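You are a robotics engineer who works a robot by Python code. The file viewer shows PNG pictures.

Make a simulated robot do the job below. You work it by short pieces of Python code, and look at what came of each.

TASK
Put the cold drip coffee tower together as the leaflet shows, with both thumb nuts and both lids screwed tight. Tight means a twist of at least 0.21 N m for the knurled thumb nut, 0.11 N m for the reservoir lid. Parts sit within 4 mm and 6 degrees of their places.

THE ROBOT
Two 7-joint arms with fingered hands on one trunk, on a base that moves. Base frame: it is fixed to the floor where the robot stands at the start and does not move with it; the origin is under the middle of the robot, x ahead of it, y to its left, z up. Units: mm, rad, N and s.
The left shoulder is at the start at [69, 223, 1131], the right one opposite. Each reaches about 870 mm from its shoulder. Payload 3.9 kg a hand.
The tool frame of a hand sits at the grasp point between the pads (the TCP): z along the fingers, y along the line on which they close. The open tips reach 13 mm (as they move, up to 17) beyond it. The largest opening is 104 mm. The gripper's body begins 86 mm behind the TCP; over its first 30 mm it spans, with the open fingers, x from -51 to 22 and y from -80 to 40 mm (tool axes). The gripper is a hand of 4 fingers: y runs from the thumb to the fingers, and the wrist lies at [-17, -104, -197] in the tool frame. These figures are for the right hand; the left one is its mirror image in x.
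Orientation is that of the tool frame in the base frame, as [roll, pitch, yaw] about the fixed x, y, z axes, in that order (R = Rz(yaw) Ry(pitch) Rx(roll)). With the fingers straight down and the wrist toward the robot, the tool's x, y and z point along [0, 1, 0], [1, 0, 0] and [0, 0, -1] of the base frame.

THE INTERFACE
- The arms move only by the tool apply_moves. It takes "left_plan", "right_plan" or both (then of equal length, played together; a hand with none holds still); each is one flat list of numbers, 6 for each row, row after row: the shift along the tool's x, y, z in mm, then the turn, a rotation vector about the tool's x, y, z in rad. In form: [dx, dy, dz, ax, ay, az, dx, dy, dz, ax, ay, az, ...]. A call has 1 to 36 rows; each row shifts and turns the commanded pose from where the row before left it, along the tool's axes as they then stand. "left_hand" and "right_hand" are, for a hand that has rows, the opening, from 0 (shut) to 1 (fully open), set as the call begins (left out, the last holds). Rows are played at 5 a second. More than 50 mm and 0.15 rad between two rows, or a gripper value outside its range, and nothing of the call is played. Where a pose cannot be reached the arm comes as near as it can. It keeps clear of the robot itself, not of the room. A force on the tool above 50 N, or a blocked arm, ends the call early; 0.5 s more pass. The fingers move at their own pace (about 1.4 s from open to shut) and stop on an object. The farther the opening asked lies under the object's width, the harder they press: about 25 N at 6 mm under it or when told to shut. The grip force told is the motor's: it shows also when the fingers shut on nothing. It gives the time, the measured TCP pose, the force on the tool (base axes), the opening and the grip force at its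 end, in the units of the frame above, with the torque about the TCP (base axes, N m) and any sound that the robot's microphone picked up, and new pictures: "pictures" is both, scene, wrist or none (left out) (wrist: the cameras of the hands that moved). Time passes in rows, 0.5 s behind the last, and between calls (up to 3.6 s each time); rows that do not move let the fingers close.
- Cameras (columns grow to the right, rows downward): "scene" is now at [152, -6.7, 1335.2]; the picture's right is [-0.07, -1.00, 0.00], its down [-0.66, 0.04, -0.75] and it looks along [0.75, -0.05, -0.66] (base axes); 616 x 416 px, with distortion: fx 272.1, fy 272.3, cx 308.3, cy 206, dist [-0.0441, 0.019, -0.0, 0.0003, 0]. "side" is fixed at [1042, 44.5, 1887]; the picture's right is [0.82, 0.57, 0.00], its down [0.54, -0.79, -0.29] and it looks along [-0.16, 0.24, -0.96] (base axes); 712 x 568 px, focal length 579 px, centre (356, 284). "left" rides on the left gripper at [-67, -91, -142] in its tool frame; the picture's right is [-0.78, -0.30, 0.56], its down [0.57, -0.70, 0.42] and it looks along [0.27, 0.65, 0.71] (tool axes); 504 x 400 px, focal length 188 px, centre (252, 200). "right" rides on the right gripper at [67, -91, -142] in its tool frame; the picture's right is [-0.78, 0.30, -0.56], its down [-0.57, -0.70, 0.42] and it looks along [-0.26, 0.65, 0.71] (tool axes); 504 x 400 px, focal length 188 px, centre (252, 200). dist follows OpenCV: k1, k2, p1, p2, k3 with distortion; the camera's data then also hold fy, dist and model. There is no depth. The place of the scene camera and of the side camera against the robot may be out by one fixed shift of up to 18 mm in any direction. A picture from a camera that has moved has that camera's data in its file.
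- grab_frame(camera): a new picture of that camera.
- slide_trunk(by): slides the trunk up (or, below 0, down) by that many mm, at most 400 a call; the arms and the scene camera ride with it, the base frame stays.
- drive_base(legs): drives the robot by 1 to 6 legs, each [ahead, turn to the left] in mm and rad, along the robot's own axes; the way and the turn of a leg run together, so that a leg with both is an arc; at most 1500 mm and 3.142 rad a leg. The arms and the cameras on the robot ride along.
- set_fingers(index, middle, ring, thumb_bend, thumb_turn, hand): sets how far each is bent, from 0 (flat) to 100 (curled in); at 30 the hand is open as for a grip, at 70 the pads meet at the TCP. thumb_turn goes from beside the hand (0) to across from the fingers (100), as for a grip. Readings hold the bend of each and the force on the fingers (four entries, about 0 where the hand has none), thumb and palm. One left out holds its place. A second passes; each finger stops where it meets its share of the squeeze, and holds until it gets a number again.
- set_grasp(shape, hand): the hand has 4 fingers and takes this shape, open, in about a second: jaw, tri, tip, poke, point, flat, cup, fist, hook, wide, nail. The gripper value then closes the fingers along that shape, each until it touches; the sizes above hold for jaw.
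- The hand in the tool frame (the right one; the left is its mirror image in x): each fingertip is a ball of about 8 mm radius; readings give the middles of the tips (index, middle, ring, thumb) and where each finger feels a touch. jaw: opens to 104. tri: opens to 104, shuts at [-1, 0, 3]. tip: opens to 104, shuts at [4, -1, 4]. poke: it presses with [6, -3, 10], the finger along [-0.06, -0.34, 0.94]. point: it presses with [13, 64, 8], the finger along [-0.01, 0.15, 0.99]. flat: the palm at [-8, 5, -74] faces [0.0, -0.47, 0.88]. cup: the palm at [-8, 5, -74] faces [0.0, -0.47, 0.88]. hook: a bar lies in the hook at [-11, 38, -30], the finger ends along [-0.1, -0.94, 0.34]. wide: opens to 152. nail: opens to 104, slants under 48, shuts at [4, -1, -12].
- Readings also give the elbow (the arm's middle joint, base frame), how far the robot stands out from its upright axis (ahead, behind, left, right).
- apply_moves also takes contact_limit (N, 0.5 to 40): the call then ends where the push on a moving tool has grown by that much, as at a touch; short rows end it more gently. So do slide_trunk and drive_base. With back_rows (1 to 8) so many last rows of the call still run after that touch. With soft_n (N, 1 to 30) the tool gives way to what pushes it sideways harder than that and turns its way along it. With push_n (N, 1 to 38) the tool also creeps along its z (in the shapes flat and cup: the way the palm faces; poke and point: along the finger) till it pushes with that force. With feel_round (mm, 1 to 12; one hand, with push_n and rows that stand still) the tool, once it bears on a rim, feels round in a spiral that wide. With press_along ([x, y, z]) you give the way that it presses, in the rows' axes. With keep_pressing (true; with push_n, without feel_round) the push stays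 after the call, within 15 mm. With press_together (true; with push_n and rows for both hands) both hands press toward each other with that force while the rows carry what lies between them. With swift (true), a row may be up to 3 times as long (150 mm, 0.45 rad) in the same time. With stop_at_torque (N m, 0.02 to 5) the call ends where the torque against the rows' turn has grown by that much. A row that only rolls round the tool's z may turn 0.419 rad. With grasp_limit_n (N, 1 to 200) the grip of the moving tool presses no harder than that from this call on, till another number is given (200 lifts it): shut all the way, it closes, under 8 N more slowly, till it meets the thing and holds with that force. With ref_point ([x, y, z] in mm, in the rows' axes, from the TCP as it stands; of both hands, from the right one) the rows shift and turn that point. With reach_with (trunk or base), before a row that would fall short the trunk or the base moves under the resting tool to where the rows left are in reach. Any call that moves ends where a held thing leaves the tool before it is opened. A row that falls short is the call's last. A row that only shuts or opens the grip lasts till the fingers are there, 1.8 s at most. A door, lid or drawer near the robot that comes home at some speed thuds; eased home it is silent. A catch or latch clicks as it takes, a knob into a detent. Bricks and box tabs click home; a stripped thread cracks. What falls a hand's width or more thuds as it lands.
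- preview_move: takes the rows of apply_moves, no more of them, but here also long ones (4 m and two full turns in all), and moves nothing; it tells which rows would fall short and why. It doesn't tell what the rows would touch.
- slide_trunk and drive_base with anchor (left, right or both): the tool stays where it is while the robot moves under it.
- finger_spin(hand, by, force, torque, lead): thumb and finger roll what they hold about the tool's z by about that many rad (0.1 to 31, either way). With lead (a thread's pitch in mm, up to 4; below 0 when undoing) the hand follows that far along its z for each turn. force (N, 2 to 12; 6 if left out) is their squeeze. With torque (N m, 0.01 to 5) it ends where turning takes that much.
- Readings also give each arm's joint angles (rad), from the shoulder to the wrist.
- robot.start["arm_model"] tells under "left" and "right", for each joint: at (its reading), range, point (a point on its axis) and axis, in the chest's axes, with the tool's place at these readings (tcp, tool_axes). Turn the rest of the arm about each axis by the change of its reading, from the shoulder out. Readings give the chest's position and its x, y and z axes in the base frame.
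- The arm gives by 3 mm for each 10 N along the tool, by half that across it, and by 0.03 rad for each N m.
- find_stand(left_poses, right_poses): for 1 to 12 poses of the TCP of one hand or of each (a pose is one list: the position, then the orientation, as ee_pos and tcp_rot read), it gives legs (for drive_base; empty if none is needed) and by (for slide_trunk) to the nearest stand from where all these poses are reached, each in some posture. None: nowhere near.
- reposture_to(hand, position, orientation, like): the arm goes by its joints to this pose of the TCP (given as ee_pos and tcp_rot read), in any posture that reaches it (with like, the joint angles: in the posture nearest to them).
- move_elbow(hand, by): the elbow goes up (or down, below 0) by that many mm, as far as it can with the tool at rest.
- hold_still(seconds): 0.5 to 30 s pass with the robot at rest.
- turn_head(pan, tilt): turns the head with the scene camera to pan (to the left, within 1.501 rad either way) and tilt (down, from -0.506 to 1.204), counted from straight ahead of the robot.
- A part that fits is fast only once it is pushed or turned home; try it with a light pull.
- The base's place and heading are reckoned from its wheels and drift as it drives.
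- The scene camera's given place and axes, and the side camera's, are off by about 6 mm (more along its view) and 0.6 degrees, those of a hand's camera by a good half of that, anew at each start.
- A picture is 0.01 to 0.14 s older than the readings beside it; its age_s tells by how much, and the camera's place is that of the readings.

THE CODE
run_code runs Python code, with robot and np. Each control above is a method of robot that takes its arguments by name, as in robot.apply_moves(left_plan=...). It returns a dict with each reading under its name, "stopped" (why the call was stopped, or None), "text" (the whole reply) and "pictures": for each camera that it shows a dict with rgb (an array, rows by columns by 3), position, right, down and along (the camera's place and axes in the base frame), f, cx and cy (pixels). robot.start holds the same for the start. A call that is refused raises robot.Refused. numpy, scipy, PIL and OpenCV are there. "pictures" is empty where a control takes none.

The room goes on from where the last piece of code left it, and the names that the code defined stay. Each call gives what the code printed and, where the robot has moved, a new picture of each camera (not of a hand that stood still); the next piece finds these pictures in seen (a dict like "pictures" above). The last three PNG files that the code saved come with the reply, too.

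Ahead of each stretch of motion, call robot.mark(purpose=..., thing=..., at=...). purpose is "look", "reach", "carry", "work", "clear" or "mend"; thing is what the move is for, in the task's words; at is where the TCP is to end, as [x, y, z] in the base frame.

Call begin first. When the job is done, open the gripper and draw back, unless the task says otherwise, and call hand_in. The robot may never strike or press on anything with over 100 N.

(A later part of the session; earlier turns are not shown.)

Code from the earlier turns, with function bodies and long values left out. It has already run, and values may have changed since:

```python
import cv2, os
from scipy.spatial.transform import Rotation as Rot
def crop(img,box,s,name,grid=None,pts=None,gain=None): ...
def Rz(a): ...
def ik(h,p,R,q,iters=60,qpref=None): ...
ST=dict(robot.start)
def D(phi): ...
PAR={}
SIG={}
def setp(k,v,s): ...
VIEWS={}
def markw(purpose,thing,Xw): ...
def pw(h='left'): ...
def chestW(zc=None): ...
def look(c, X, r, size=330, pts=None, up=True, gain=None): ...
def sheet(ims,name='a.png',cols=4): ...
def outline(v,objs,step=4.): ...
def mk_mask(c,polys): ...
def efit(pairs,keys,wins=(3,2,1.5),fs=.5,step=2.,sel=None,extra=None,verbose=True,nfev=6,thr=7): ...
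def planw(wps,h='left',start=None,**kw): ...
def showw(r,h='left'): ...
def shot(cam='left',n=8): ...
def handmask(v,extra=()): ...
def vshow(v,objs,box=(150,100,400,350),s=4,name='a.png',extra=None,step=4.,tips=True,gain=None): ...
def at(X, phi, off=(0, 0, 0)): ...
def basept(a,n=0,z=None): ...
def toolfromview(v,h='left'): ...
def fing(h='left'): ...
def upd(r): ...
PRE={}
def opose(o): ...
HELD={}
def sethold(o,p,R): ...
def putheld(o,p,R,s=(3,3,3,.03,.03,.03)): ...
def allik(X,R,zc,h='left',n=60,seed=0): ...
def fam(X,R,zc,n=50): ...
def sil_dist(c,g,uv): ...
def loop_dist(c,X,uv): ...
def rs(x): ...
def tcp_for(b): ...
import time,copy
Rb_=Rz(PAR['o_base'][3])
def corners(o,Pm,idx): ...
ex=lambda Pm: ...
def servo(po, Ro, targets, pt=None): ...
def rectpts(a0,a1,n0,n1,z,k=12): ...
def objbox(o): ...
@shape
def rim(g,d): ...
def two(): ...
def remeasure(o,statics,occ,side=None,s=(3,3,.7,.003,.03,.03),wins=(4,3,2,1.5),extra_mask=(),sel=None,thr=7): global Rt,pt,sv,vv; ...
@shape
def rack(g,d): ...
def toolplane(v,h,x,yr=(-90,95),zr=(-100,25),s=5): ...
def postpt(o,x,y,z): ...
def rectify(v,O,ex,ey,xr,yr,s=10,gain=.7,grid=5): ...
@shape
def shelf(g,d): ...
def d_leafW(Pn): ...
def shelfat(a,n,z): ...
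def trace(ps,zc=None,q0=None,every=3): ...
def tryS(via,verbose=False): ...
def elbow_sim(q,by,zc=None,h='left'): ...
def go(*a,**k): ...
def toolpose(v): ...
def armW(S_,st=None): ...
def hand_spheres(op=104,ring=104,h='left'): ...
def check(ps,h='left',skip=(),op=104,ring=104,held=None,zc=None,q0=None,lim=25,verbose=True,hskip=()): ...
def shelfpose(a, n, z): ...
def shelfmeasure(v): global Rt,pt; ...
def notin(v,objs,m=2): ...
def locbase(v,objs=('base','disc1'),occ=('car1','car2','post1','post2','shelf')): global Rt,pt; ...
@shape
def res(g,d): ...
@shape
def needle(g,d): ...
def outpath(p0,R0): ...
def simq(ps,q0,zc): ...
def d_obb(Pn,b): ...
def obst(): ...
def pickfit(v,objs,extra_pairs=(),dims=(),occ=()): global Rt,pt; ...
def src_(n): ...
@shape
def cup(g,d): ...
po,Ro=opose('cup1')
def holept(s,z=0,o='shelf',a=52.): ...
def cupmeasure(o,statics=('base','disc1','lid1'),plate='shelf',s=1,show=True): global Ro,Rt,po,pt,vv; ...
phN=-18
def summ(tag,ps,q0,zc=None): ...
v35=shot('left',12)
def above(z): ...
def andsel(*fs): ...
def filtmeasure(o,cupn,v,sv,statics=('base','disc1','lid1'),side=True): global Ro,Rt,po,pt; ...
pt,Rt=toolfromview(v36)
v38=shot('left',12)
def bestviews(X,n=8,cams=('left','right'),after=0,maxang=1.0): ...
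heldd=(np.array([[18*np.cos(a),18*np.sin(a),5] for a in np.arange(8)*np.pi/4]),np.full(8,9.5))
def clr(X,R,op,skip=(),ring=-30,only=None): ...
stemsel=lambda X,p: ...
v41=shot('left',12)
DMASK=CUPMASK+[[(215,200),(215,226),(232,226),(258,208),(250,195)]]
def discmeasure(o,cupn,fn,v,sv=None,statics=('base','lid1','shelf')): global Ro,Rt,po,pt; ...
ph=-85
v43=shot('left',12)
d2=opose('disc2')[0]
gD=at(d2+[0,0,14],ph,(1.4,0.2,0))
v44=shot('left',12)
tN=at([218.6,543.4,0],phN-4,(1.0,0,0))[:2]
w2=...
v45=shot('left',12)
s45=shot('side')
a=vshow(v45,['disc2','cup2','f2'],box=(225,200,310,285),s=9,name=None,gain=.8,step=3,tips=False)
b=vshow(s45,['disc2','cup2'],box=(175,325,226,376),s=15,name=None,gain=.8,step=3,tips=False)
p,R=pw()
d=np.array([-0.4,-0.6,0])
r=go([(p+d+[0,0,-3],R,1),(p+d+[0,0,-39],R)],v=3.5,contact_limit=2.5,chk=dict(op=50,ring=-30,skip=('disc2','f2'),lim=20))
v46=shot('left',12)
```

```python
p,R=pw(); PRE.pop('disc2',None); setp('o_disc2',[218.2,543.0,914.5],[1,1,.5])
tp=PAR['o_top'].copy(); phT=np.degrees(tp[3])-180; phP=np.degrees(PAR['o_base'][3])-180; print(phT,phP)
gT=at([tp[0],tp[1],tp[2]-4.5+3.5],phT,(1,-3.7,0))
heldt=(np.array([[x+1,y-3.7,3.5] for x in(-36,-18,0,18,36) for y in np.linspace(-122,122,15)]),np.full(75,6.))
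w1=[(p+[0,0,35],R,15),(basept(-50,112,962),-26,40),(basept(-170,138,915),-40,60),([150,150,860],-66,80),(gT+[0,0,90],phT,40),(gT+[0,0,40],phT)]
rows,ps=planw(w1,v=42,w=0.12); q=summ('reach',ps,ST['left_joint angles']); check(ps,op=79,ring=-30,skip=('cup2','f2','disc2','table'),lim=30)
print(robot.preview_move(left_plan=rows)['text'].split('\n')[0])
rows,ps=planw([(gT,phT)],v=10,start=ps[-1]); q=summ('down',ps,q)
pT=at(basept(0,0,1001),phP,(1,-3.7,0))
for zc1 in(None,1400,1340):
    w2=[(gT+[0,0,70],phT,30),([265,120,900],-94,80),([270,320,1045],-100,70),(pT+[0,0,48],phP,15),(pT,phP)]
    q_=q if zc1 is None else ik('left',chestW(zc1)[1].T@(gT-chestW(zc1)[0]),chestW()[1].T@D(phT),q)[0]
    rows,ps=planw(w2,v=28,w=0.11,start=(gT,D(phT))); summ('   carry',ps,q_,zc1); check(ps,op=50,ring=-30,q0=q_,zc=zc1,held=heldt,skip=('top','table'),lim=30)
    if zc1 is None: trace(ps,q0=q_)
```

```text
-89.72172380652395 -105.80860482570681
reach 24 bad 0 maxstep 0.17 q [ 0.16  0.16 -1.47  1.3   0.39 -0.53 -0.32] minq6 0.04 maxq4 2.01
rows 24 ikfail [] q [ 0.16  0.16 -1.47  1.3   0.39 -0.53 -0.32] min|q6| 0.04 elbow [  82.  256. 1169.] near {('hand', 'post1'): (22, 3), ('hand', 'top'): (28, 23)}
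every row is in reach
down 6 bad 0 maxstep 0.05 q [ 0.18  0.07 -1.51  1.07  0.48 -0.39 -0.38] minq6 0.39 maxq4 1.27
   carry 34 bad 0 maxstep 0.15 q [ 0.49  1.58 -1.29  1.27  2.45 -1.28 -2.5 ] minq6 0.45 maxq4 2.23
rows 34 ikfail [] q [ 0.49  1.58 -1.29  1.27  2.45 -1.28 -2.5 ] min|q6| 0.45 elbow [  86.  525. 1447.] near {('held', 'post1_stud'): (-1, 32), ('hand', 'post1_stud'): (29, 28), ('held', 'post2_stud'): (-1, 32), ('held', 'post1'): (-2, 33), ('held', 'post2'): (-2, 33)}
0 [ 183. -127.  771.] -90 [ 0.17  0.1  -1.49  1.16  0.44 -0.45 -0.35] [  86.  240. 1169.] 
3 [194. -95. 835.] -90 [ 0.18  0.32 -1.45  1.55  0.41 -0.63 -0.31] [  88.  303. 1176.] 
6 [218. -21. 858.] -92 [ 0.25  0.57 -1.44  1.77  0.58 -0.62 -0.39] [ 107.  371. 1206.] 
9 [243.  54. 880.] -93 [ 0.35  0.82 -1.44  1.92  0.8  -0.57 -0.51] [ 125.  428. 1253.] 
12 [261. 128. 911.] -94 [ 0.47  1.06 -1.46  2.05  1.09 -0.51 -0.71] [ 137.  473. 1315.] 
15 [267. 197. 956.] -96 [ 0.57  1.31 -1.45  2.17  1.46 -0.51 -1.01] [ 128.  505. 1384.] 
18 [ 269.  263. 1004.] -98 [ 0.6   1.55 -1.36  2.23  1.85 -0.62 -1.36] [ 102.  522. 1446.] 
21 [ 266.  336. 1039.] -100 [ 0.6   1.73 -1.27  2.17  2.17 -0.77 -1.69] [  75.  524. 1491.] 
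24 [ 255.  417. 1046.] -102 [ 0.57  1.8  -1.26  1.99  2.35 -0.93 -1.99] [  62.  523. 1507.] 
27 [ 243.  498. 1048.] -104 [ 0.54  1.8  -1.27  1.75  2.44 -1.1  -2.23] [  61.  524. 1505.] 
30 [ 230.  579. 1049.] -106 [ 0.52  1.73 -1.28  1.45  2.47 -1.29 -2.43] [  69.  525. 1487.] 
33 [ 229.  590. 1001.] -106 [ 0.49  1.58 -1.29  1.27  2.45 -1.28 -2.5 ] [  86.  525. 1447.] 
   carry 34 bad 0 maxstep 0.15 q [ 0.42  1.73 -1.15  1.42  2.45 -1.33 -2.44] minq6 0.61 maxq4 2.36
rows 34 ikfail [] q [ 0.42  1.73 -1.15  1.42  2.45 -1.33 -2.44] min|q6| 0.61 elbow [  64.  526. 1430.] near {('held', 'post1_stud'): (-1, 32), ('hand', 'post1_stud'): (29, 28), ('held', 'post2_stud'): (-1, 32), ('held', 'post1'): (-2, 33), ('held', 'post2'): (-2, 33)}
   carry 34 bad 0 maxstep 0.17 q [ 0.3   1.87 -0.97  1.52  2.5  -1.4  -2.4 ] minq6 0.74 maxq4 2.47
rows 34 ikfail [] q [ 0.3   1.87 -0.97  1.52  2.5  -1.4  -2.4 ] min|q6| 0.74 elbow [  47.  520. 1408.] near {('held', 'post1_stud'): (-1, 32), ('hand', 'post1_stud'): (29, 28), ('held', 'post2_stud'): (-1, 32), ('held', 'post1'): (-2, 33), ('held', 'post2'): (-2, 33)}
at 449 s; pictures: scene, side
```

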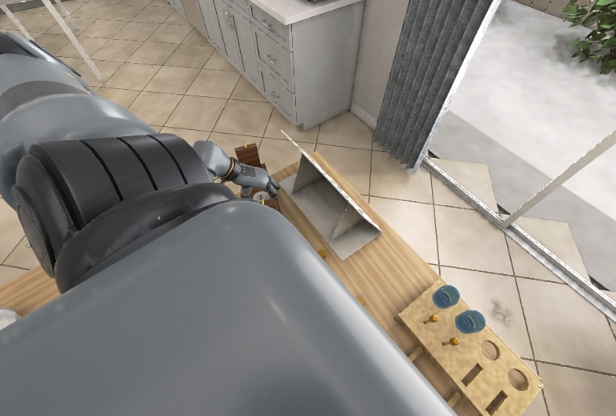

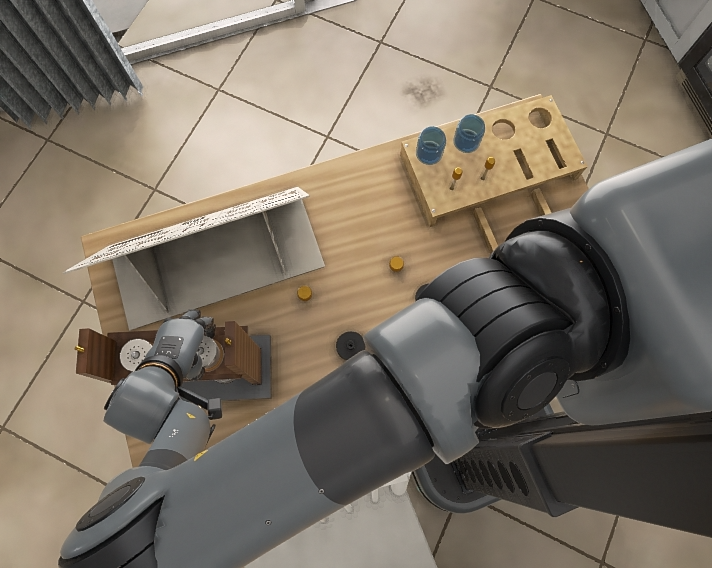

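```python
markw('clear','disc',p+[0,0,35])
r=upd(robot.apply_moves(left_plan=[0.]*12,left_hand=0.76)); showw(r)
markw('reach','top plate',gT)
w1[1]=(basept(-50,118,962),-26,40); w1[2]=(basept(-170,145,915),-40,60); w1[-1]=(gT+[0,0,32],phT)
r=go(w1,v=42,w_=0.12,chk=dict(op=79,ring=-30,skip=('cup2','f2','disc2','table'),lim=30)); fing()
v47=shot('left',12); s47=shot('side'); handmask(v47)
setp('o_top',PAR['o_top'],[3,3,.3,.02]); print(efit([(v47,'top')],['o_top'],wins=(3,2,1.5,1.2),fs=.4))
vshow(v47,['top'],box=(190,130,400,400),s=4,name='a.png',gain=.8,step=3);
```

```text
t 450.1 l p [216.7 541.7 928.9] phi -22.0 tilt [0.5 0.1] F [-0.2  0.3  0.1] T [ 0.02  0.   -0.02] w 80.7 gf 0.1 elb [ -37.  516. 1426.] q [-0.56  1.5  -0.66  1.62  0.51  0.35  0.49] zc 1454.5
rows 24 ikfail [] q [ 0.16  0.14 -1.48  1.25  0.41 -0.5  -0.33] min|q6| 0.04 elbow [  83.  251. 1168.] near {('hand', 'post1'): (27, 3), ('hand', 'post1_stud'): (30, 1), ('hand', 'top'): (20, 23)}
t 455.4 l p [ 183.6 -127.1  789.5] phi -89.6 tilt [-0.2 -0.3] F [-0.8 -0.4  0.4] T [-0.01  0.01 -0.02] w 80.8 gf 0.0 elb [  84.  254. 1169.] q [ 0.16  0.15 -1.47  1.27  0.41 -0.5  -0.33] zc 1455.7
  tips [[-11.2, 47.1, 4.1], [11.0, 47.5, 3.2], [29.4, -6.4, -54.0], [0.2, -49.2, 3.0]] touch None ff [0.0, 0.1, 0.1, 0.0, 0.0, 0.0] bend [40.0, 39.0, 95.0, 38.0, 99.0]
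  o_top [ 182.674 -122.362  757.257    1.57 ]
{('L157', 'top'): (418, 0.35)}
at 455 s; pictures: scene, left, side, a.png
```

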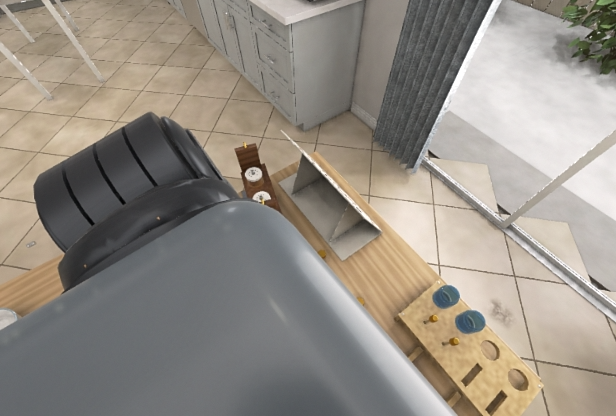

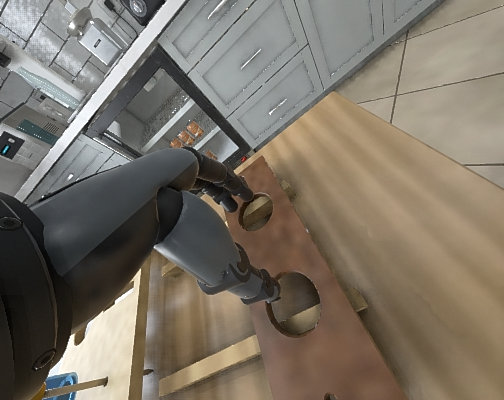

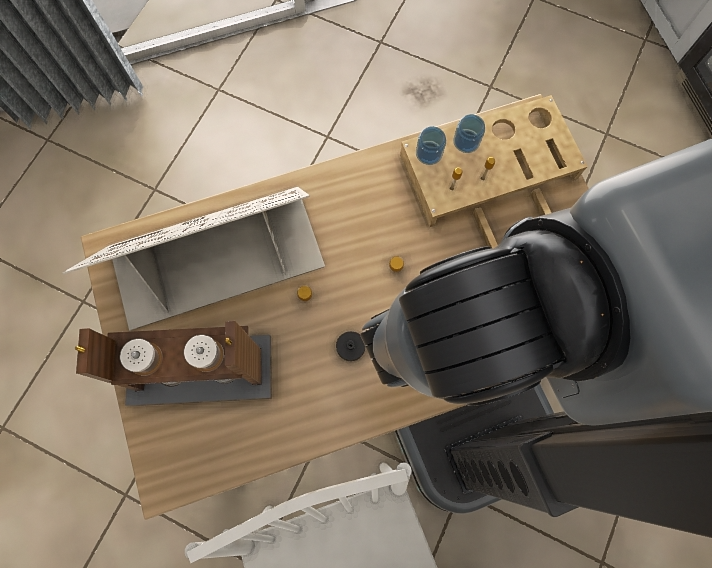

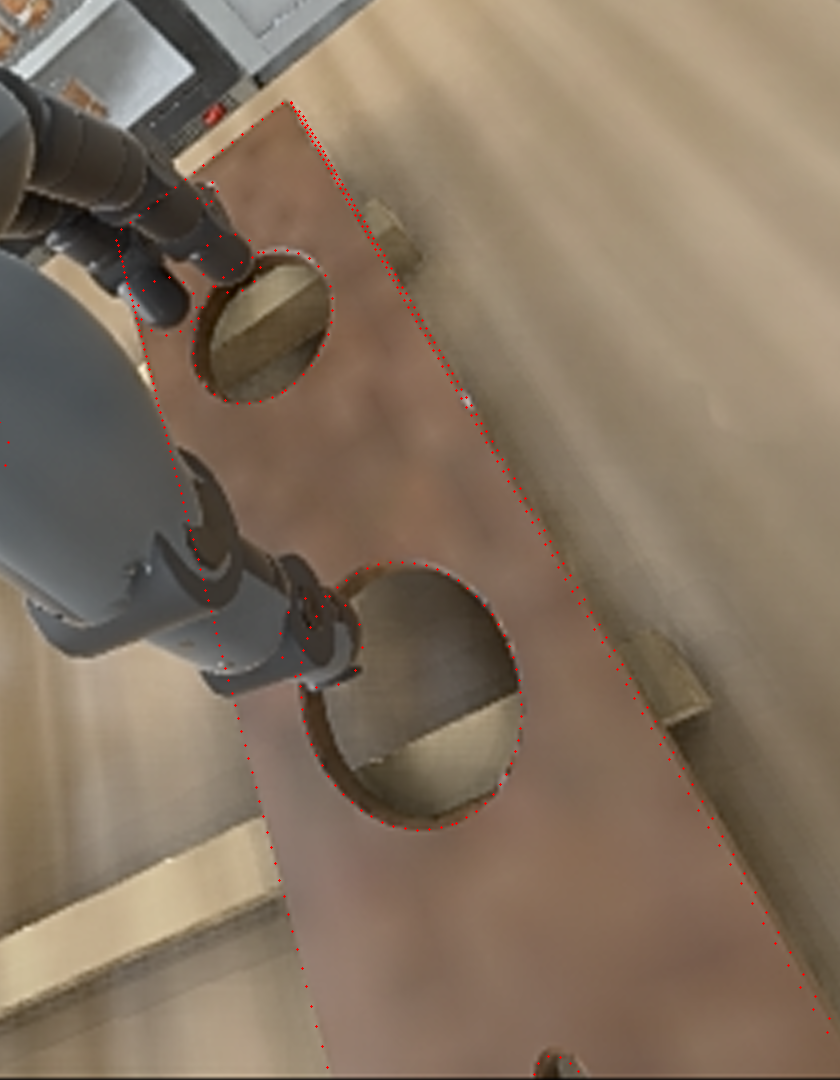

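```python
tp=PAR['o_top'].copy(); phT=np.degrees(tp[3])-180
gT=at([tp[0],tp[1],756.2],phT,(1.8,-2.2,0))
r=go([(gT+[0,0,18],phT,5),(gT,phT)],v=8,hand=0.69); fing()
r=upd(robot.apply_moves(left_plan=[0.]*12,left_hand=0.44,grasp_limit_n=14)); showw(r); fing()
v48=shot('left',12); handmask(v48)
setp('o_top',PAR['o_top'],[3,3,.3,.02]); print(efit([(v48,'top')],['o_top'],wins=(3,2,1.5,1.2),fs=.4)); sethold('top',*pw()); print(HELD['top'])
vshow(v48,['top'],box=(190,130,400,400),s=4,name='a.png',gain=.8,step=3);
```

```text
t 456.8 l p [ 180.  -123.3  757.4] phi -90.0 tilt [0.1 0.1] F [0.  0.  0.4] T [-0.01  0.    0.02] w 73.6 gf 0.1 elb [  88.  234. 1167.] q [ 0.18  0.08 -1.51  1.09  0.47 -0.4  -0.38] zc 1455.6
  tips [[-11.0, 42.6, 3.8], [10.6, 43.7, 4.2], [29.4, -6.4, -54.0], [-0.2, -45.4, 2.4]] touch None ff [0.0, 0.0, 0.0, 0.1, 0.0, 0.0] bend [43.0, 42.0, 95.0, 41.0, 99.0]
t 458.3 l p [ 180.  -122.9  757.1] phi -90.0 tilt [0.1 0.1] F [-0.2 -0.4  0.4] T [-0.03 -0.01 -0.02] w 50.5 gf 13.9 elb [  88.  234. 1167.] q [ 0.18  0.08 -1.51  1.09  0.47 -0.4  -0.38] zc 1455.6
  tips [[-9.8, 32.3, 3.9], [10.4, 31.7, 3.8], [30.1, -6.7, -61.3], [0.8, -36.8, 3.2]] touch [[-11.7, 27.8, 3.6], [13.7, 27.0, 4.0], None, [1.5, -31.1, 2.8]] ff [7.0, 6.3, 0.1, 0.0, 13.5, 0.0] bend [51.0, 52.0, 100.0, 50.0, 100.0]
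  o_top [ 180.571 -121.048  758.36     1.558]
{('L159', 'top'): (398, 0.16)}
(array([ 0.59 , -1.836, -1.256]), array([[ 0.012, -1.   ,  0.001],
       [-1.   , -0.012, -0.002],
       [ 0.002, -0.001, -1.   ]]))
at 458 s; pictures: scene, left, side, a.png
```

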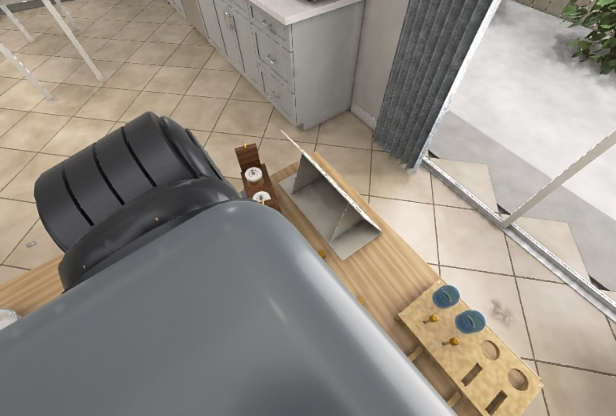

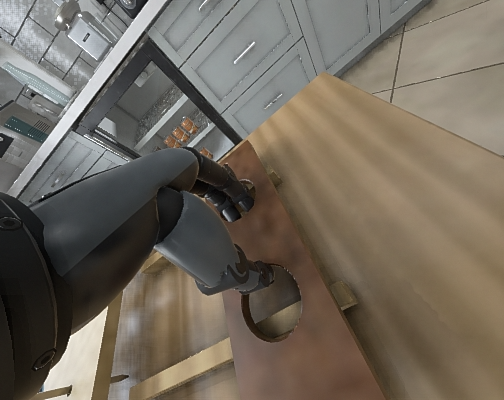

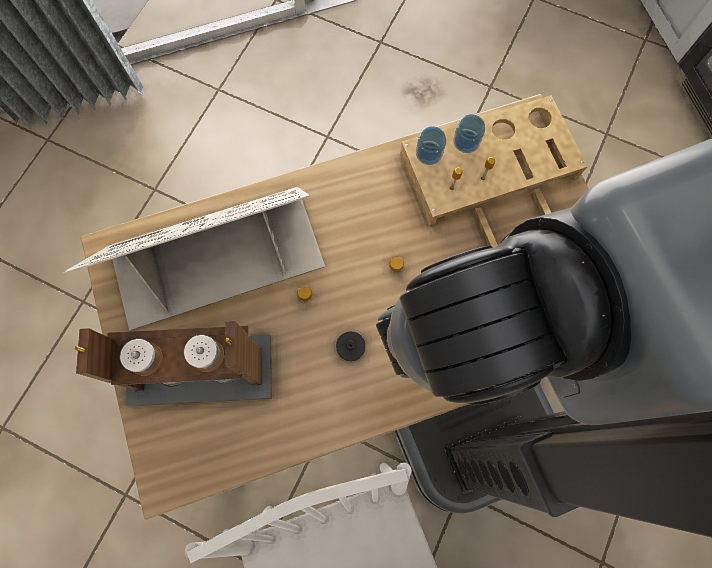

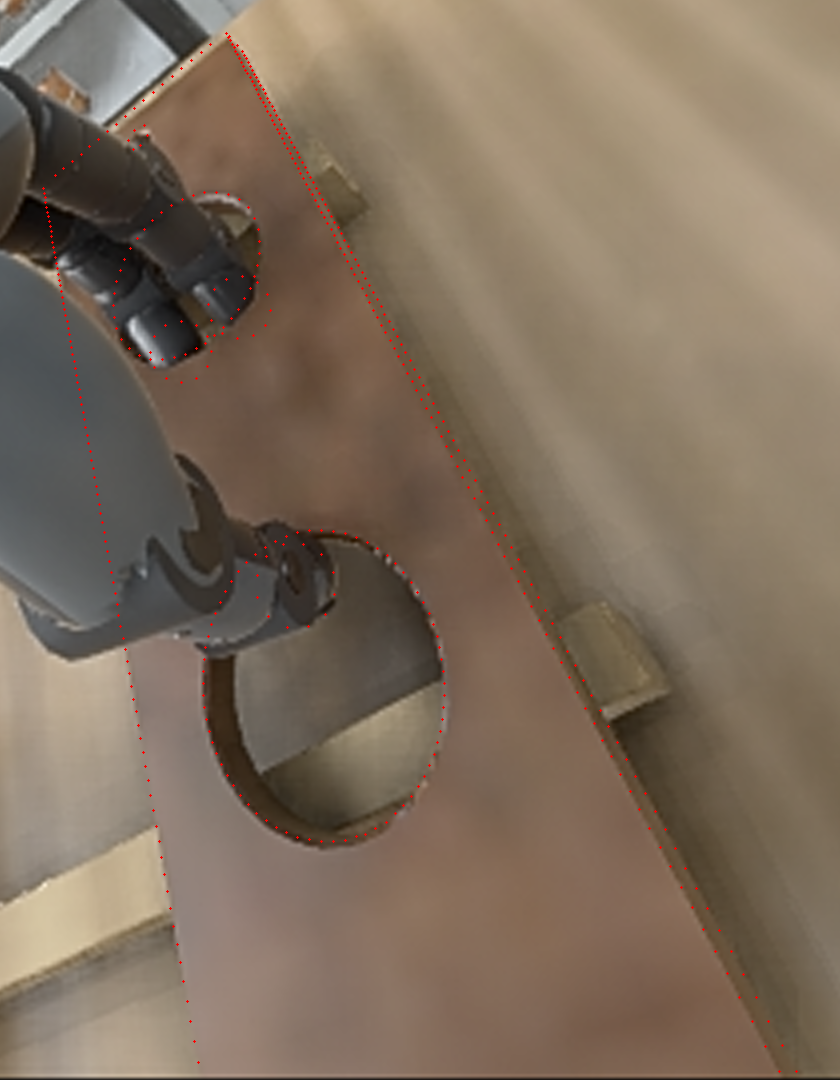

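```python
p,R=pw(); HELD['top']=(np.array([1.0,-2.0,-0.6]),HELD['top'][1])
phP=np.degrees(PAR['o_base'][3])-180+0.7
pT=at(basept(0,0,1001),phP,(1.0,-2.0,0))
markw('carry','top plate',pT)
heldt=(np.array([[x+1,y-2,4] for x in(-36,-18,0,18,36) for y in np.linspace(-122,122,15)]),np.full(75,6.))
w2=[(p+[0,0,70],R,30),([265,120,900],-94,80),([272,315,1050],-100,70),(pT+[0,0,50],phP,12),(pT+[0,0,32],phP)]
r=go(w2,v=28,w_=0.11,chk=dict(op=50,ring=-30,held=heldt,skip=('top','table'),lim=30)); fing()
v49=shot('left',12); s49=shot('side'); c49=shot('scene'); handmask(v49); putheld('top',*pw())
vshow(v49,['top','post1','post2'],box=(150,100,504,400),s=3,name='a.png',gain=.8,step=4);
vshow(s49,['top','post1','post2'],box=(40,300,290,420),s=5,name='b.png',gain=.8,step=4);
```

```text
rows 33 ikfail [] q [ 0.51  1.67 -1.29  1.35  2.47 -1.3  -2.47] min|q6| 0.45 elbow [  77.  526. 1472.] near {('held', 'post1_stud'): (10, 32), ('held', 'post2_stud'): (10, 32), ('held', 'post1'): (30, 32), ('held', 'post2'): (30, 32)}
t 465.4 l p [ 230.3  590.5 1031.3] phi -105.0 tilt [0.1 0.1] F [ 0.6 -0.1 -1.1] T [ 0.02  0.   -0.04] w 50.3 gf 14.1 elb [  71.  524. 1472.] q [ 0.47  1.68 -1.24  1.36  2.47 -1.3  -2.46] zc 1454.3
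  tips [[-9.8, 32.3, 3.9], [10.4, 31.7, 3.8], [30.0, -4.2, -63.8], [-0.4, -36.7, 2.5]] touch [[-11.3, 28.0, 3.6], [14.0, 26.8, 3.4], None, [0.5, -31.5, 2.5]] ff [7.4, 6.5, 0.0, 0.0, 12.9, 0.0] bend [51.0, 52.0, 100.0, 50.0, 100.0]
at 465 s; pictures: scene, left, side, a.png, b.png
```

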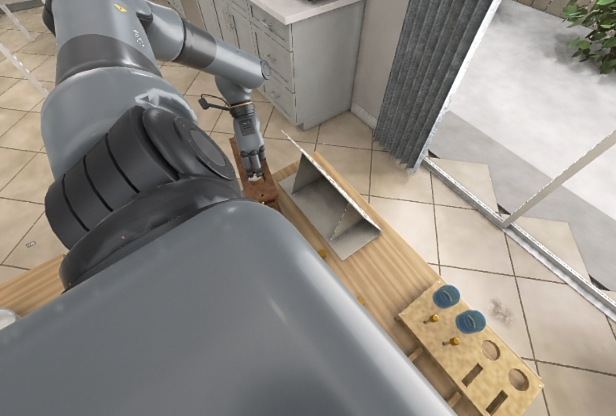

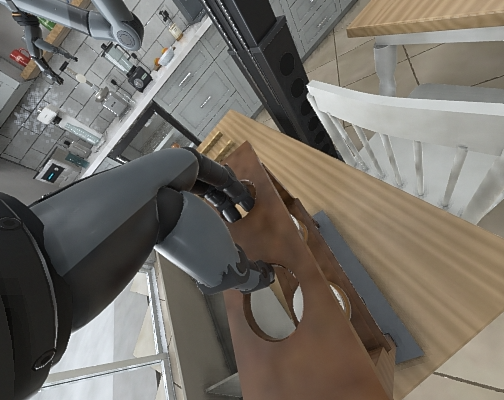

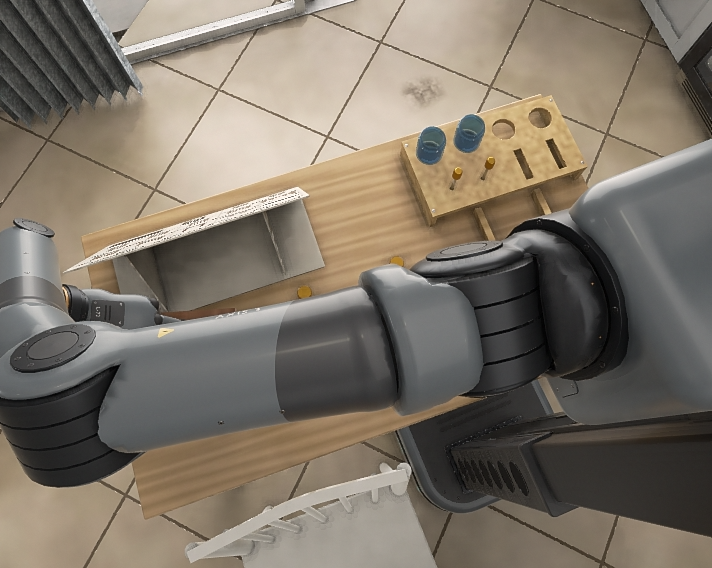

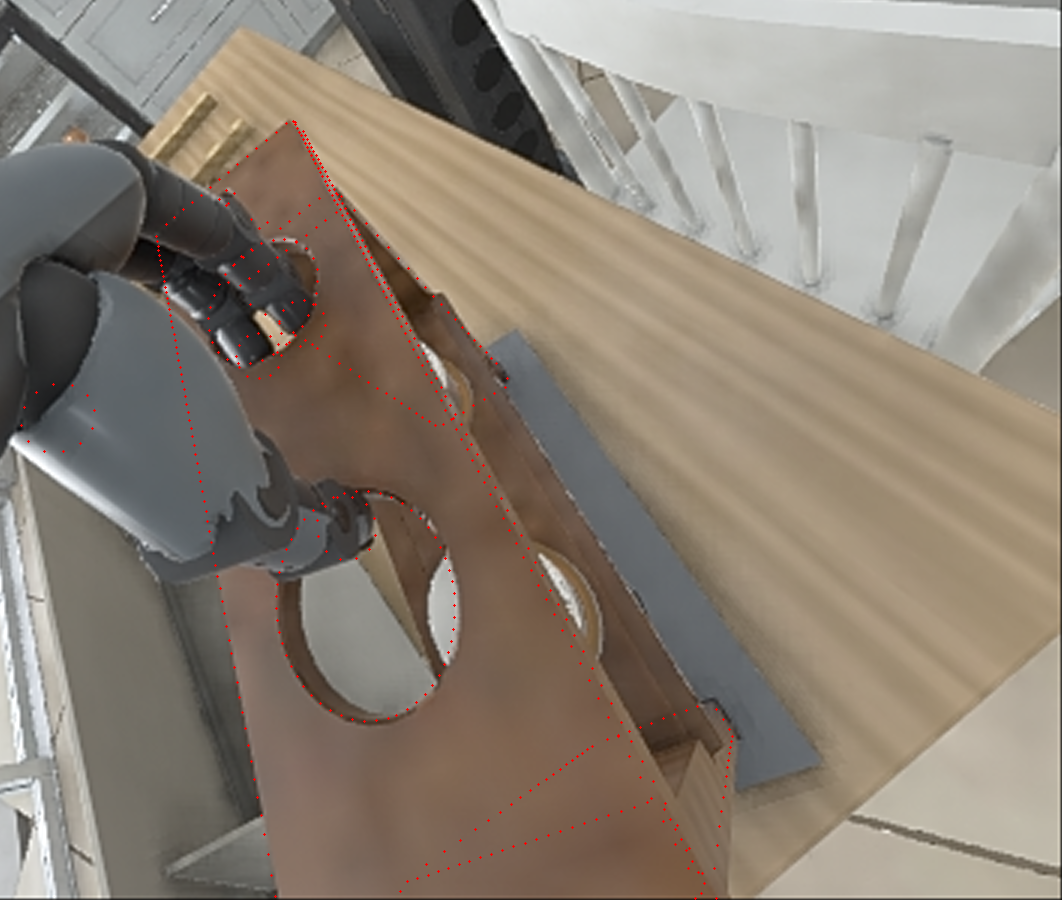

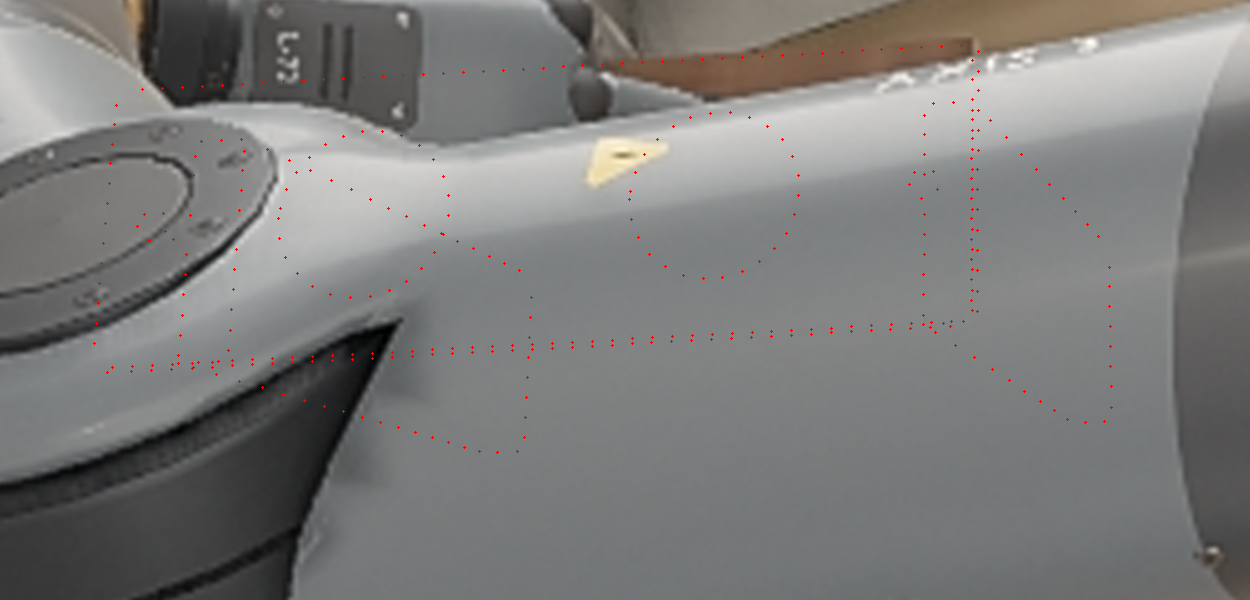

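```python
def stud(o,z=None):
    po_,Ro_=opose(o); d=PAR['d_post']; return po_+Ro_@[0,0,d[2]+(d[4] if z is None else z)]
print(stud('post1'),stud('post2'),np.linalg.norm(stud('post1')-stud('post2')))
ims=[]
for o,vs_ in(('post1',(v35,v41,v45,v46,v38,s47)),('post2',(v35,v41,v45,v38,'L133',s47))):
    for v in vs_: ims.append(look(v,stud(o,10),22,size=250,gain=.8,pts=outline(v,[o],2.5)))
sheet(ims,cols=6)
```

```text
[ 199.942  483.827 1014.072] [ 261.894  701.934 1014.128] 226.73432847862608
at 465 s; pictures: a.png
```

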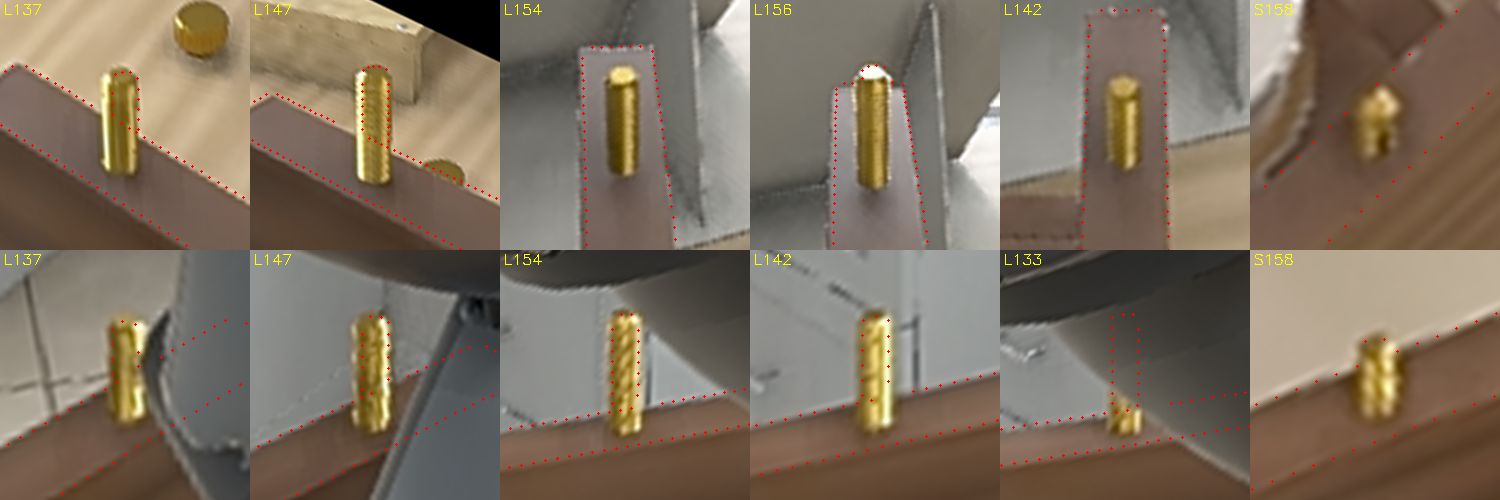

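```python
PAR['d_post'][3]=2.9
def topmeasure(v):
    global po,Ro,pt,Rt
    putheld('top',*pw()); setp('v_'+v,np.zeros(6),[1.5,1.5,1.5,.003,.003,.003])
    oc=notin(v,['top'],m=3)
    sel={'base':notin(v,['top','post1','post2','shelf','car1','car2'],m=2),'shelf':notin(v,['top','post1','post2','cup1','cup2','disc1','disc2'],m=2),'post2':notin(v,['top','shelf'],m=2),'post1':notin(v,['top','shelf'],m=2),'table':notin(v,['top','post2','post1','shelf','base'],m=3),'cup1':andsel(oc,above(888)),'cup2':andsel(oc,above(888)),'disc1':oc,'disc2':oc}
    print(efit([(v,o) for o in('base','shelf','post1','post2','table','cup1','cup2')],['v_'+v],wins=(3,2,1.5),fs=.4,sel=sel,verbose=False),PAR['v_'+v]); pt,Rt=toolfromview(v); print('view-reading',pt-pw()[0],Rot.from_matrix(Rt@pw()[1].T).as_rotvec())
    putheld('top',pt,Rt,s=(2,2,.4,.02,.02,.02))
    print(efit([(v,'top')],['o_top'],wins=(2.5,1.5,1.2),fs=.4))
    po,Ro=opose('top'); print('plate',po.round(1),'normal',Ro[:,2].round(4),'yaw',np.degrees(np.arctan2(Ro[1,0],Ro[0,0])))
    for s_,o in((-1,'post1'),(1,'post2')):
        hb=po+Ro@[s_*113.97,0,-9]; print(o,'hole bottom - stud top (a,n,z)',(Rb_.T@(hb-stud(o))).round(2))
topmeasure(v49)
vshow(v49,['top','post1','post2','base','shelf','table'],box=(190,100,504,400),s=4,name='a.png',gain=.8,step=5,tips=False);
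vshow(c49,['top','post1','post2'],box=(215,120,305,220),s=9,name='b.png',gain=.8,step=3,tips=False);
```

```text
{('L160', 'base'): (190, 0.23), ('L160', 'shelf'): (91, 0.3), ('L160', 'post1'): (20, 0.48), ('L160', 'post2'): (29, 0.31), ('L160', 'table'): (85, 0.1), ('L160', 'cup1'): (8, 0.24), ('L160', 'cup2'): (7, 0.88)} [-0.918 -2.217 -0.082 -0.    -0.004 -0.004]
view-reading [-1.98  -3.805  2.119] [ 0.002 -0.003 -0.002]
  o_top [ 229.931  590.544 1033.956    0.012    0.013    0.01 ]
{('L160', 'top'): (464, 0.14)}
plate [ 229.9  590.5 1034. ] normal [ 0.006 -0.015  1.   ] yaw 74.84255669129037
post1 hole bottom - stud top (a,n,z) [-2.99 -0.99  9.44]
post2 hole bottom - stud top (a,n,z) [-1.82  1.79 12.28]
at 465 s; pictures: a.png, b.png
```

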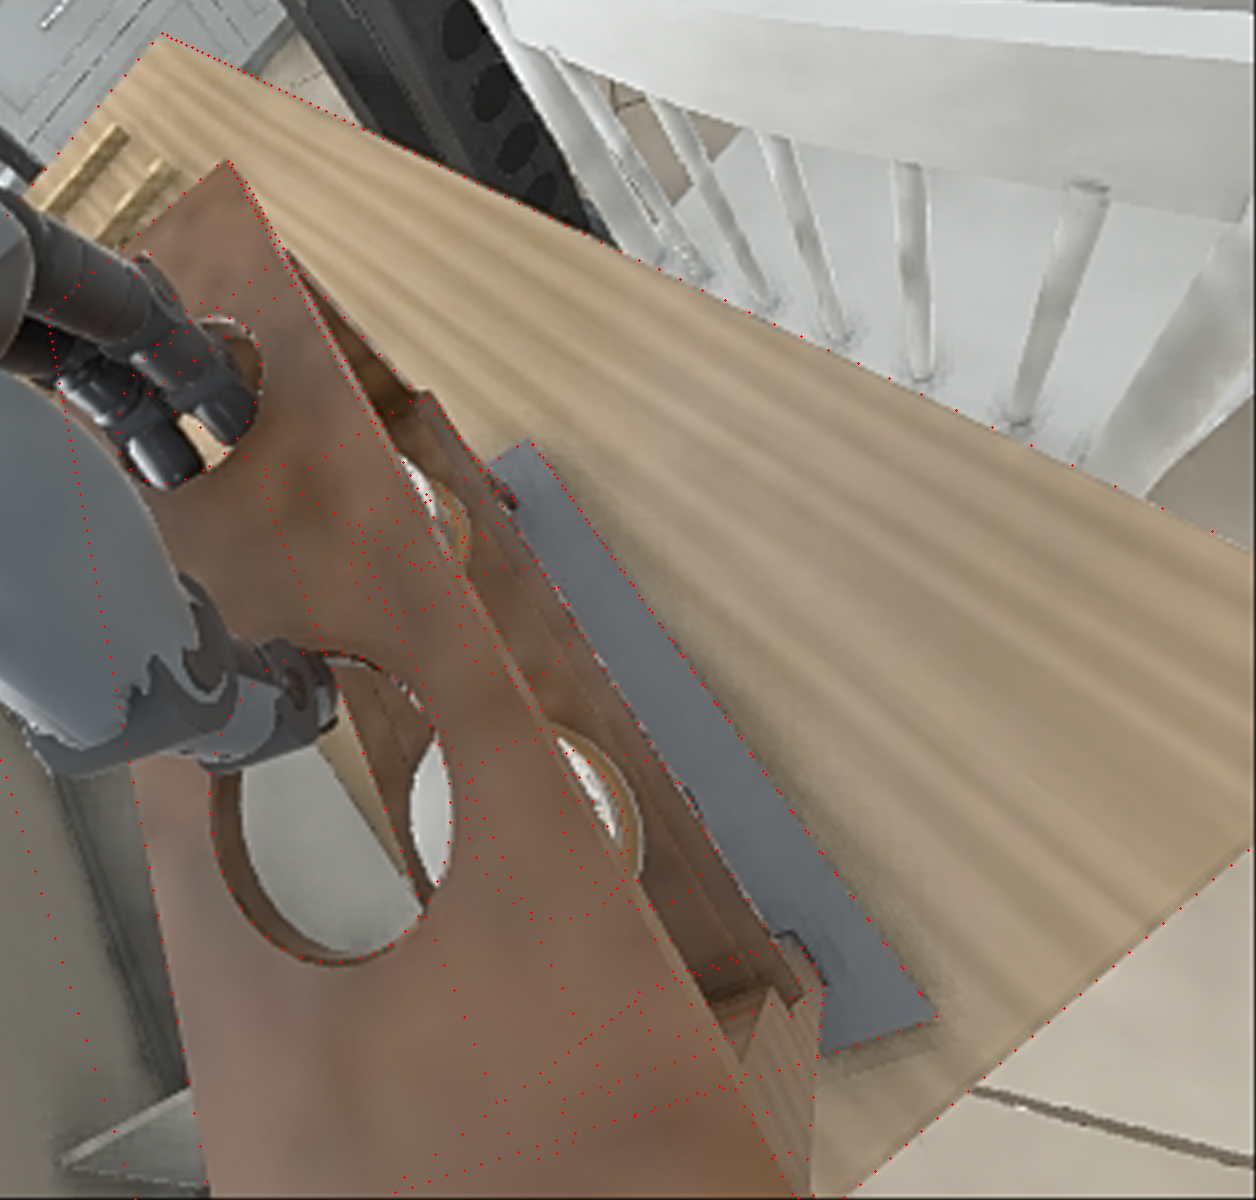

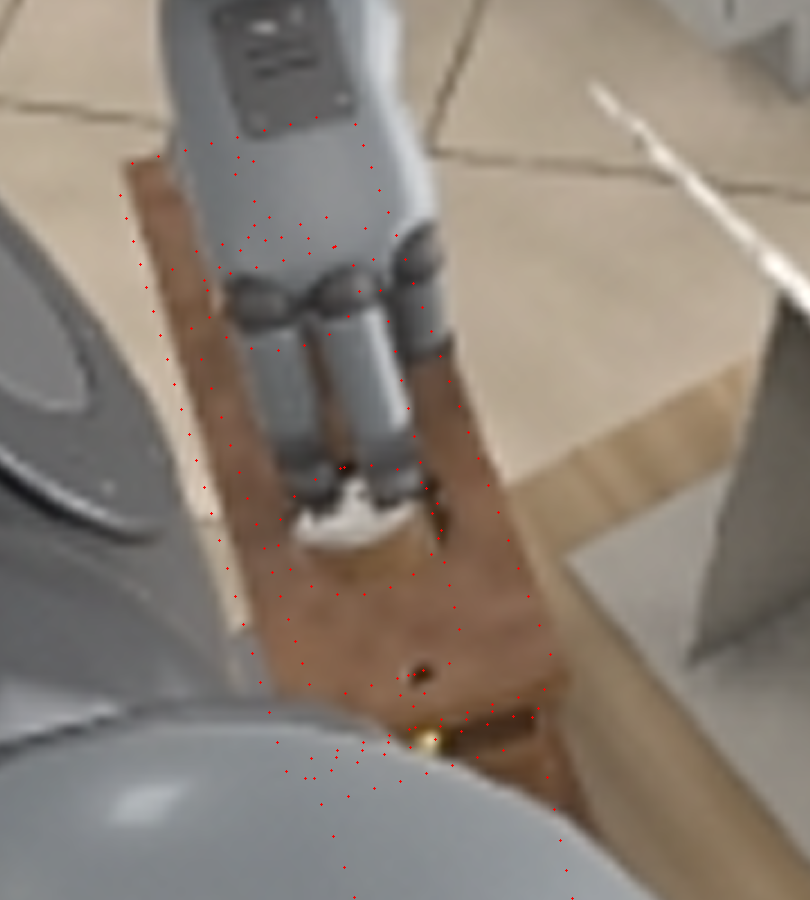

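```python
bak=copy.deepcopy(PAR); bakS=copy.deepcopy(SIG)
# in-hand pose from the picture taken on the battens, same 6-dof fit
for v in(v48,v49):
    setp('v_'+v,np.zeros(6),[1,1,1,.003,.003,.003]); pt_,Rt_=toolfromview(v); putheld('top',pt_,Rt_,s=(2,2,.4,.02,.02,.02)); efit([(v,'top')],['o_top'],wins=(2.5,1.5,1.2),fs=.4,verbose=False); a_,b_=opose('top'); print(v,Rt_.T@(a_-pt_),(Rt_.T@b_).round(4)[:,2],(Rt_.T@b_).round(4)[0,0])
v=v49; putheld('top',*pw()); oc=notin(v,['top'],m=3)
sel={'base':notin(v,['top','post1','post2','shelf','car1','car2'],m=2),'shelf':notin(v,['top','post1','post2','cup1','cup2','disc1','disc2'],m=2),'post2':notin(v,['top','shelf'],m=2),'post1':notin(v,['top','shelf'],m=2),'table':notin(v,['top','post2','post1','shelf','base'],m=3),'cup1':andsel(oc,above(888)),'cup2':andsel(oc,above(888)),'disc1':oc,'disc2':oc}
for objs in(('base','shelf','post1','post2','table','cup1','cup2'),('base','shelf','post1','post2','cup1','cup2','disc1','disc2'),('base','shelf','post1','post2'),('base','table'),('base',)):
  for sp in(1.5,.7):
    setp('v_'+v,np.zeros(6),[sp,sp,sp,.003,.003,.003]); efit([(v,o) for o in objs],['v_'+v],wins=(3,2,1.5),fs=.4,sel=sel,verbose=False); pt_,Rt_=toolfromview(v)
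    print(len(objs),sp,PAR['v_'+v].round(4),'view-reading (a,n,z)',(Rb_.T@(pt_-pw()[0])).round(2),'yaw',Rot.from_matrix(Rt_@pw()[1].T).as_rotvec().round(4))
PAR.update(bak); SIG.update(bakS)
```

```text
L159 [ 0.917 -2.539 -1.519] [ 0.001 -0.005 -1.   ] 0.0122
L160 [ 0.576 -4.119 -0.519] [ 0.014  0.009 -1.   ] 0.0
7 1.5 [-0.918 -2.217 -0.083 -0.    -0.004 -0.004] view-reading (a,n,z) [-4.2   0.87  2.12] yaw [ 0.002 -0.004 -0.002]
7 0.7 [-0.235 -0.71  -0.481 -0.003 -0.002 -0.003] view-reading (a,n,z) [-2.97  0.64  1.97] yaw [-0.001 -0.002 -0.001]
8 1.5 [-1.526 -4.005 -0.304  0.005 -0.005 -0.002] view-reading (a,n,z) [-5.19  0.78  1.41] yaw [ 0.007 -0.005 -0.   ]
8 0.7 [-0.161 -0.749 -0.398 -0.002 -0.002 -0.002] view-reading (a,n,z) [-2.79  0.51  1.95] yaw [-0.    -0.002 -0.   ]
4 1.5 [-1.879 -4.147 -0.321  0.005 -0.006 -0.002] view-reading (a,n,z) [-5.38  1.    1.41] yaw [ 0.007 -0.006 -0.   ]
4 0.7 [-0.566 -0.619 -0.313 -0.003 -0.003 -0.003] view-reading (a,n,z) [-2.83  0.85  2.12] yaw [-0.001 -0.003 -0.001]
2 1.5 [ 1.143 -1.626 -0.712 -0.001  0.001 -0.004] view-reading (a,n,z) [-3.35 -0.42  1.41] yaw [ 0.001  0.001 -0.002]
2 0.7 [ 0.294 -0.695 -0.517 -0.003 -0.001 -0.003] view-reading (a,n,z) [-2.85  0.28  1.89] yaw [-0.001 -0.001 -0.001]
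1 1.5 [ 0.898 -1.129 -1.071 -0.001 -0.    -0.003] view-reading (a,n,z) [-2.81 -0.24  1.05] yaw [ 0.001  0.    -0.001]
1 0.7 [ 0.337 -0.549 -0.61  -0.002 -0.001 -0.003] view-reading (a,n,z) [-2.52  0.23  1.7 ] yaw [-0.    -0.001 -0.001]
at 465 s; pictures: none, as the robot has not moved
```

```python
HELD['top']=(np.array([0.917,-2.539,-1.519]),HELD['top'][1])
ims=[]
for box in((222,130,282,190),(235,300,305,370),(340,330,410,400)):
    for v in(v48,v49):
        k=PAR['v_'+v].copy(); PAR['v_'+v][:]=0; putheld('top',*toolfromview(v)); ims.append(cv2.resize(vshow(v,['top'],box=box,s=7,name=None,gain=.7,step=4,tips=False),(490,490))); PAR['v_'+v][:]=k
sheet([ims[i] for i in(0,2,4,1,3,5)],cols=3)
```

```text
at 465 s; pictures: a.png
```

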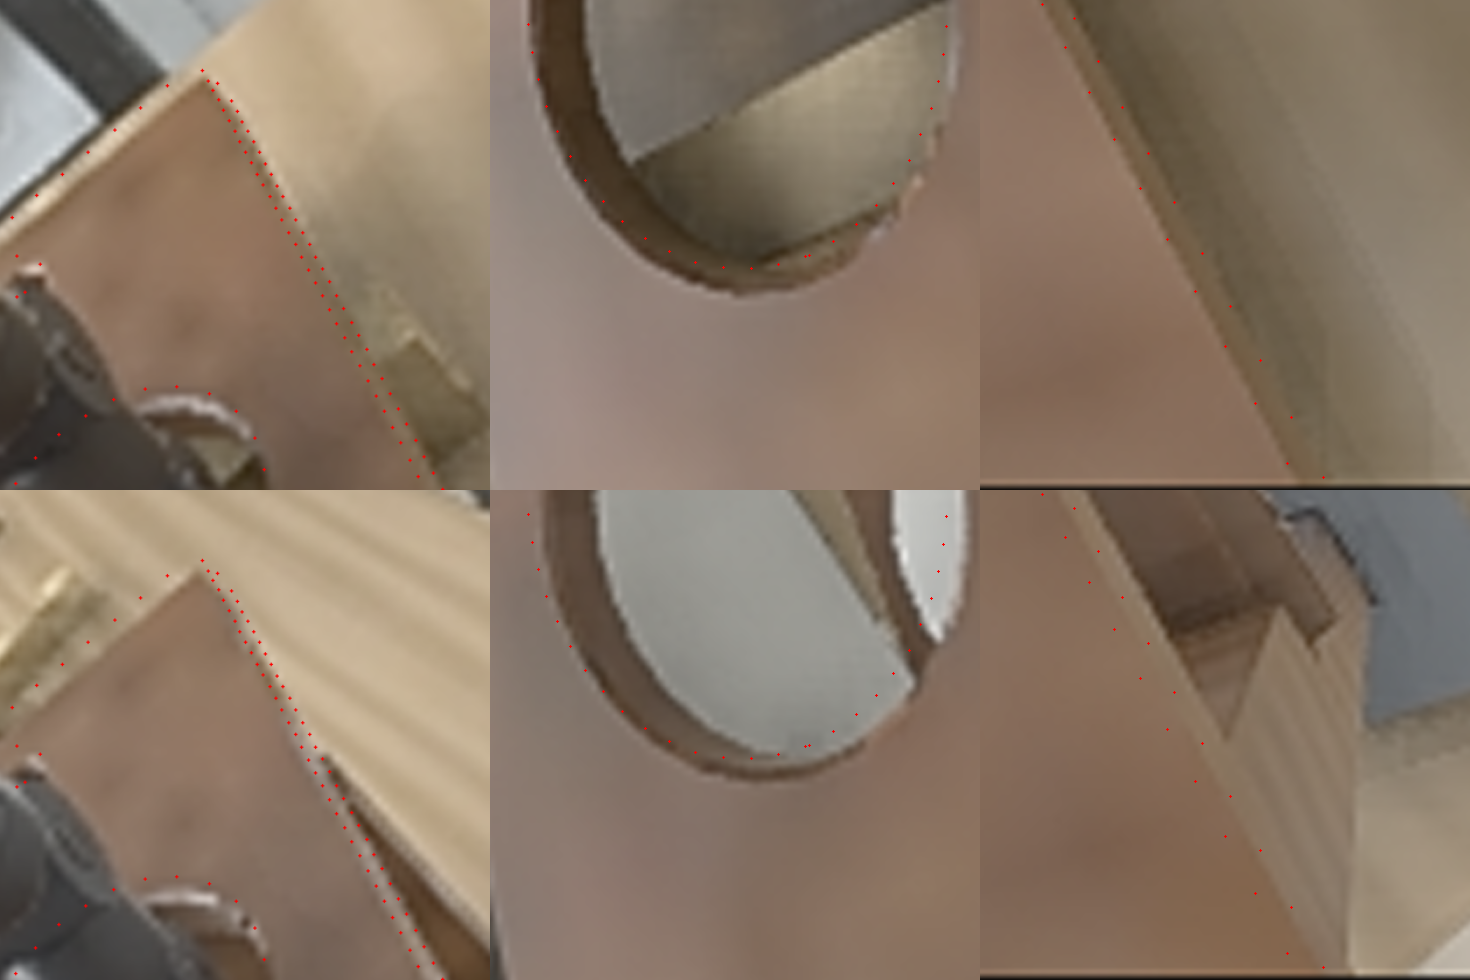

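```python
v=v49; setp('v_'+v,[1.0,-.3,-.2,-.001,.001,-.003],[1,1,1,.003,.003,.003]); putheld('top',*pw())
efit([(v,o) for o in ('base','shelf','post1','post2','table','cup1','cup2')],['v_'+v],wins=(3,2,1.5),fs=.4,sel=sel,verbose=False); pt,Rt=toolfromview(v); print(PAR['v_'+v],Rb_.T@(pt-pw()[0]))
HELD['top']=(np.array([0.576,-4.119,-0.519]),HELD['top'][1]); putheld('top',pt,Rt,s=(2,2,.4,.02,.02,.02)); print(efit([(v,'top')],['o_top'],wins=(3.5,2.5,1.5,1.2),fs=.4)); po,Ro=opose('top'); sethold('top',pt,Rt); print(HELD['top'])
for s_,o in((-1,'post1'),(1,'post2')): print(o,(Rb_.T@(po+Ro@[s_*113.97,0,-9]-stud(o))).round(2))
sm=(stud('post1')+stud('post2'))/2; sd_=stud('post2')-stud('post1'); Rtg=Rz(np.arctan2(sd_[1],sd_[0]))
wps=servo(po,Ro,[(sm+[0,0,9+4],Rtg,1),(sm+[0,0,9-20.7-3],Rtg)],pt); print(wps[0][0]-pw()[0],wps[1][0]-pw()[0],Rot.from_matrix(wps[0][1]@pw()[1].T).as_rotvec())
```

```text
[ 0.377 -1.584 -0.878 -0.001 -0.001 -0.004] [-3.469  0.123  1.308]
  o_top [ 230.87   591.313 1033.331    0.012    0.015    0.012]
{('L160', 'top'): (466, 0.15)}
(array([ 0.527, -4.382, -0.712]), array([[-0.   , -1.   ,  0.017],
       [-1.   ,  0.   ,  0.01 ],
       [-0.01 , -0.017, -1.   ]]))
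post1 [-2.   -1.67  8.88]
post2 [-0.83  1.19 11.58]
[ 0.005  1.578 -6.186] [  0.005   1.578 -33.886] [-0.016 -0.012 -0.013]
at 465 s; pictures: none, as the robot has not moved
```

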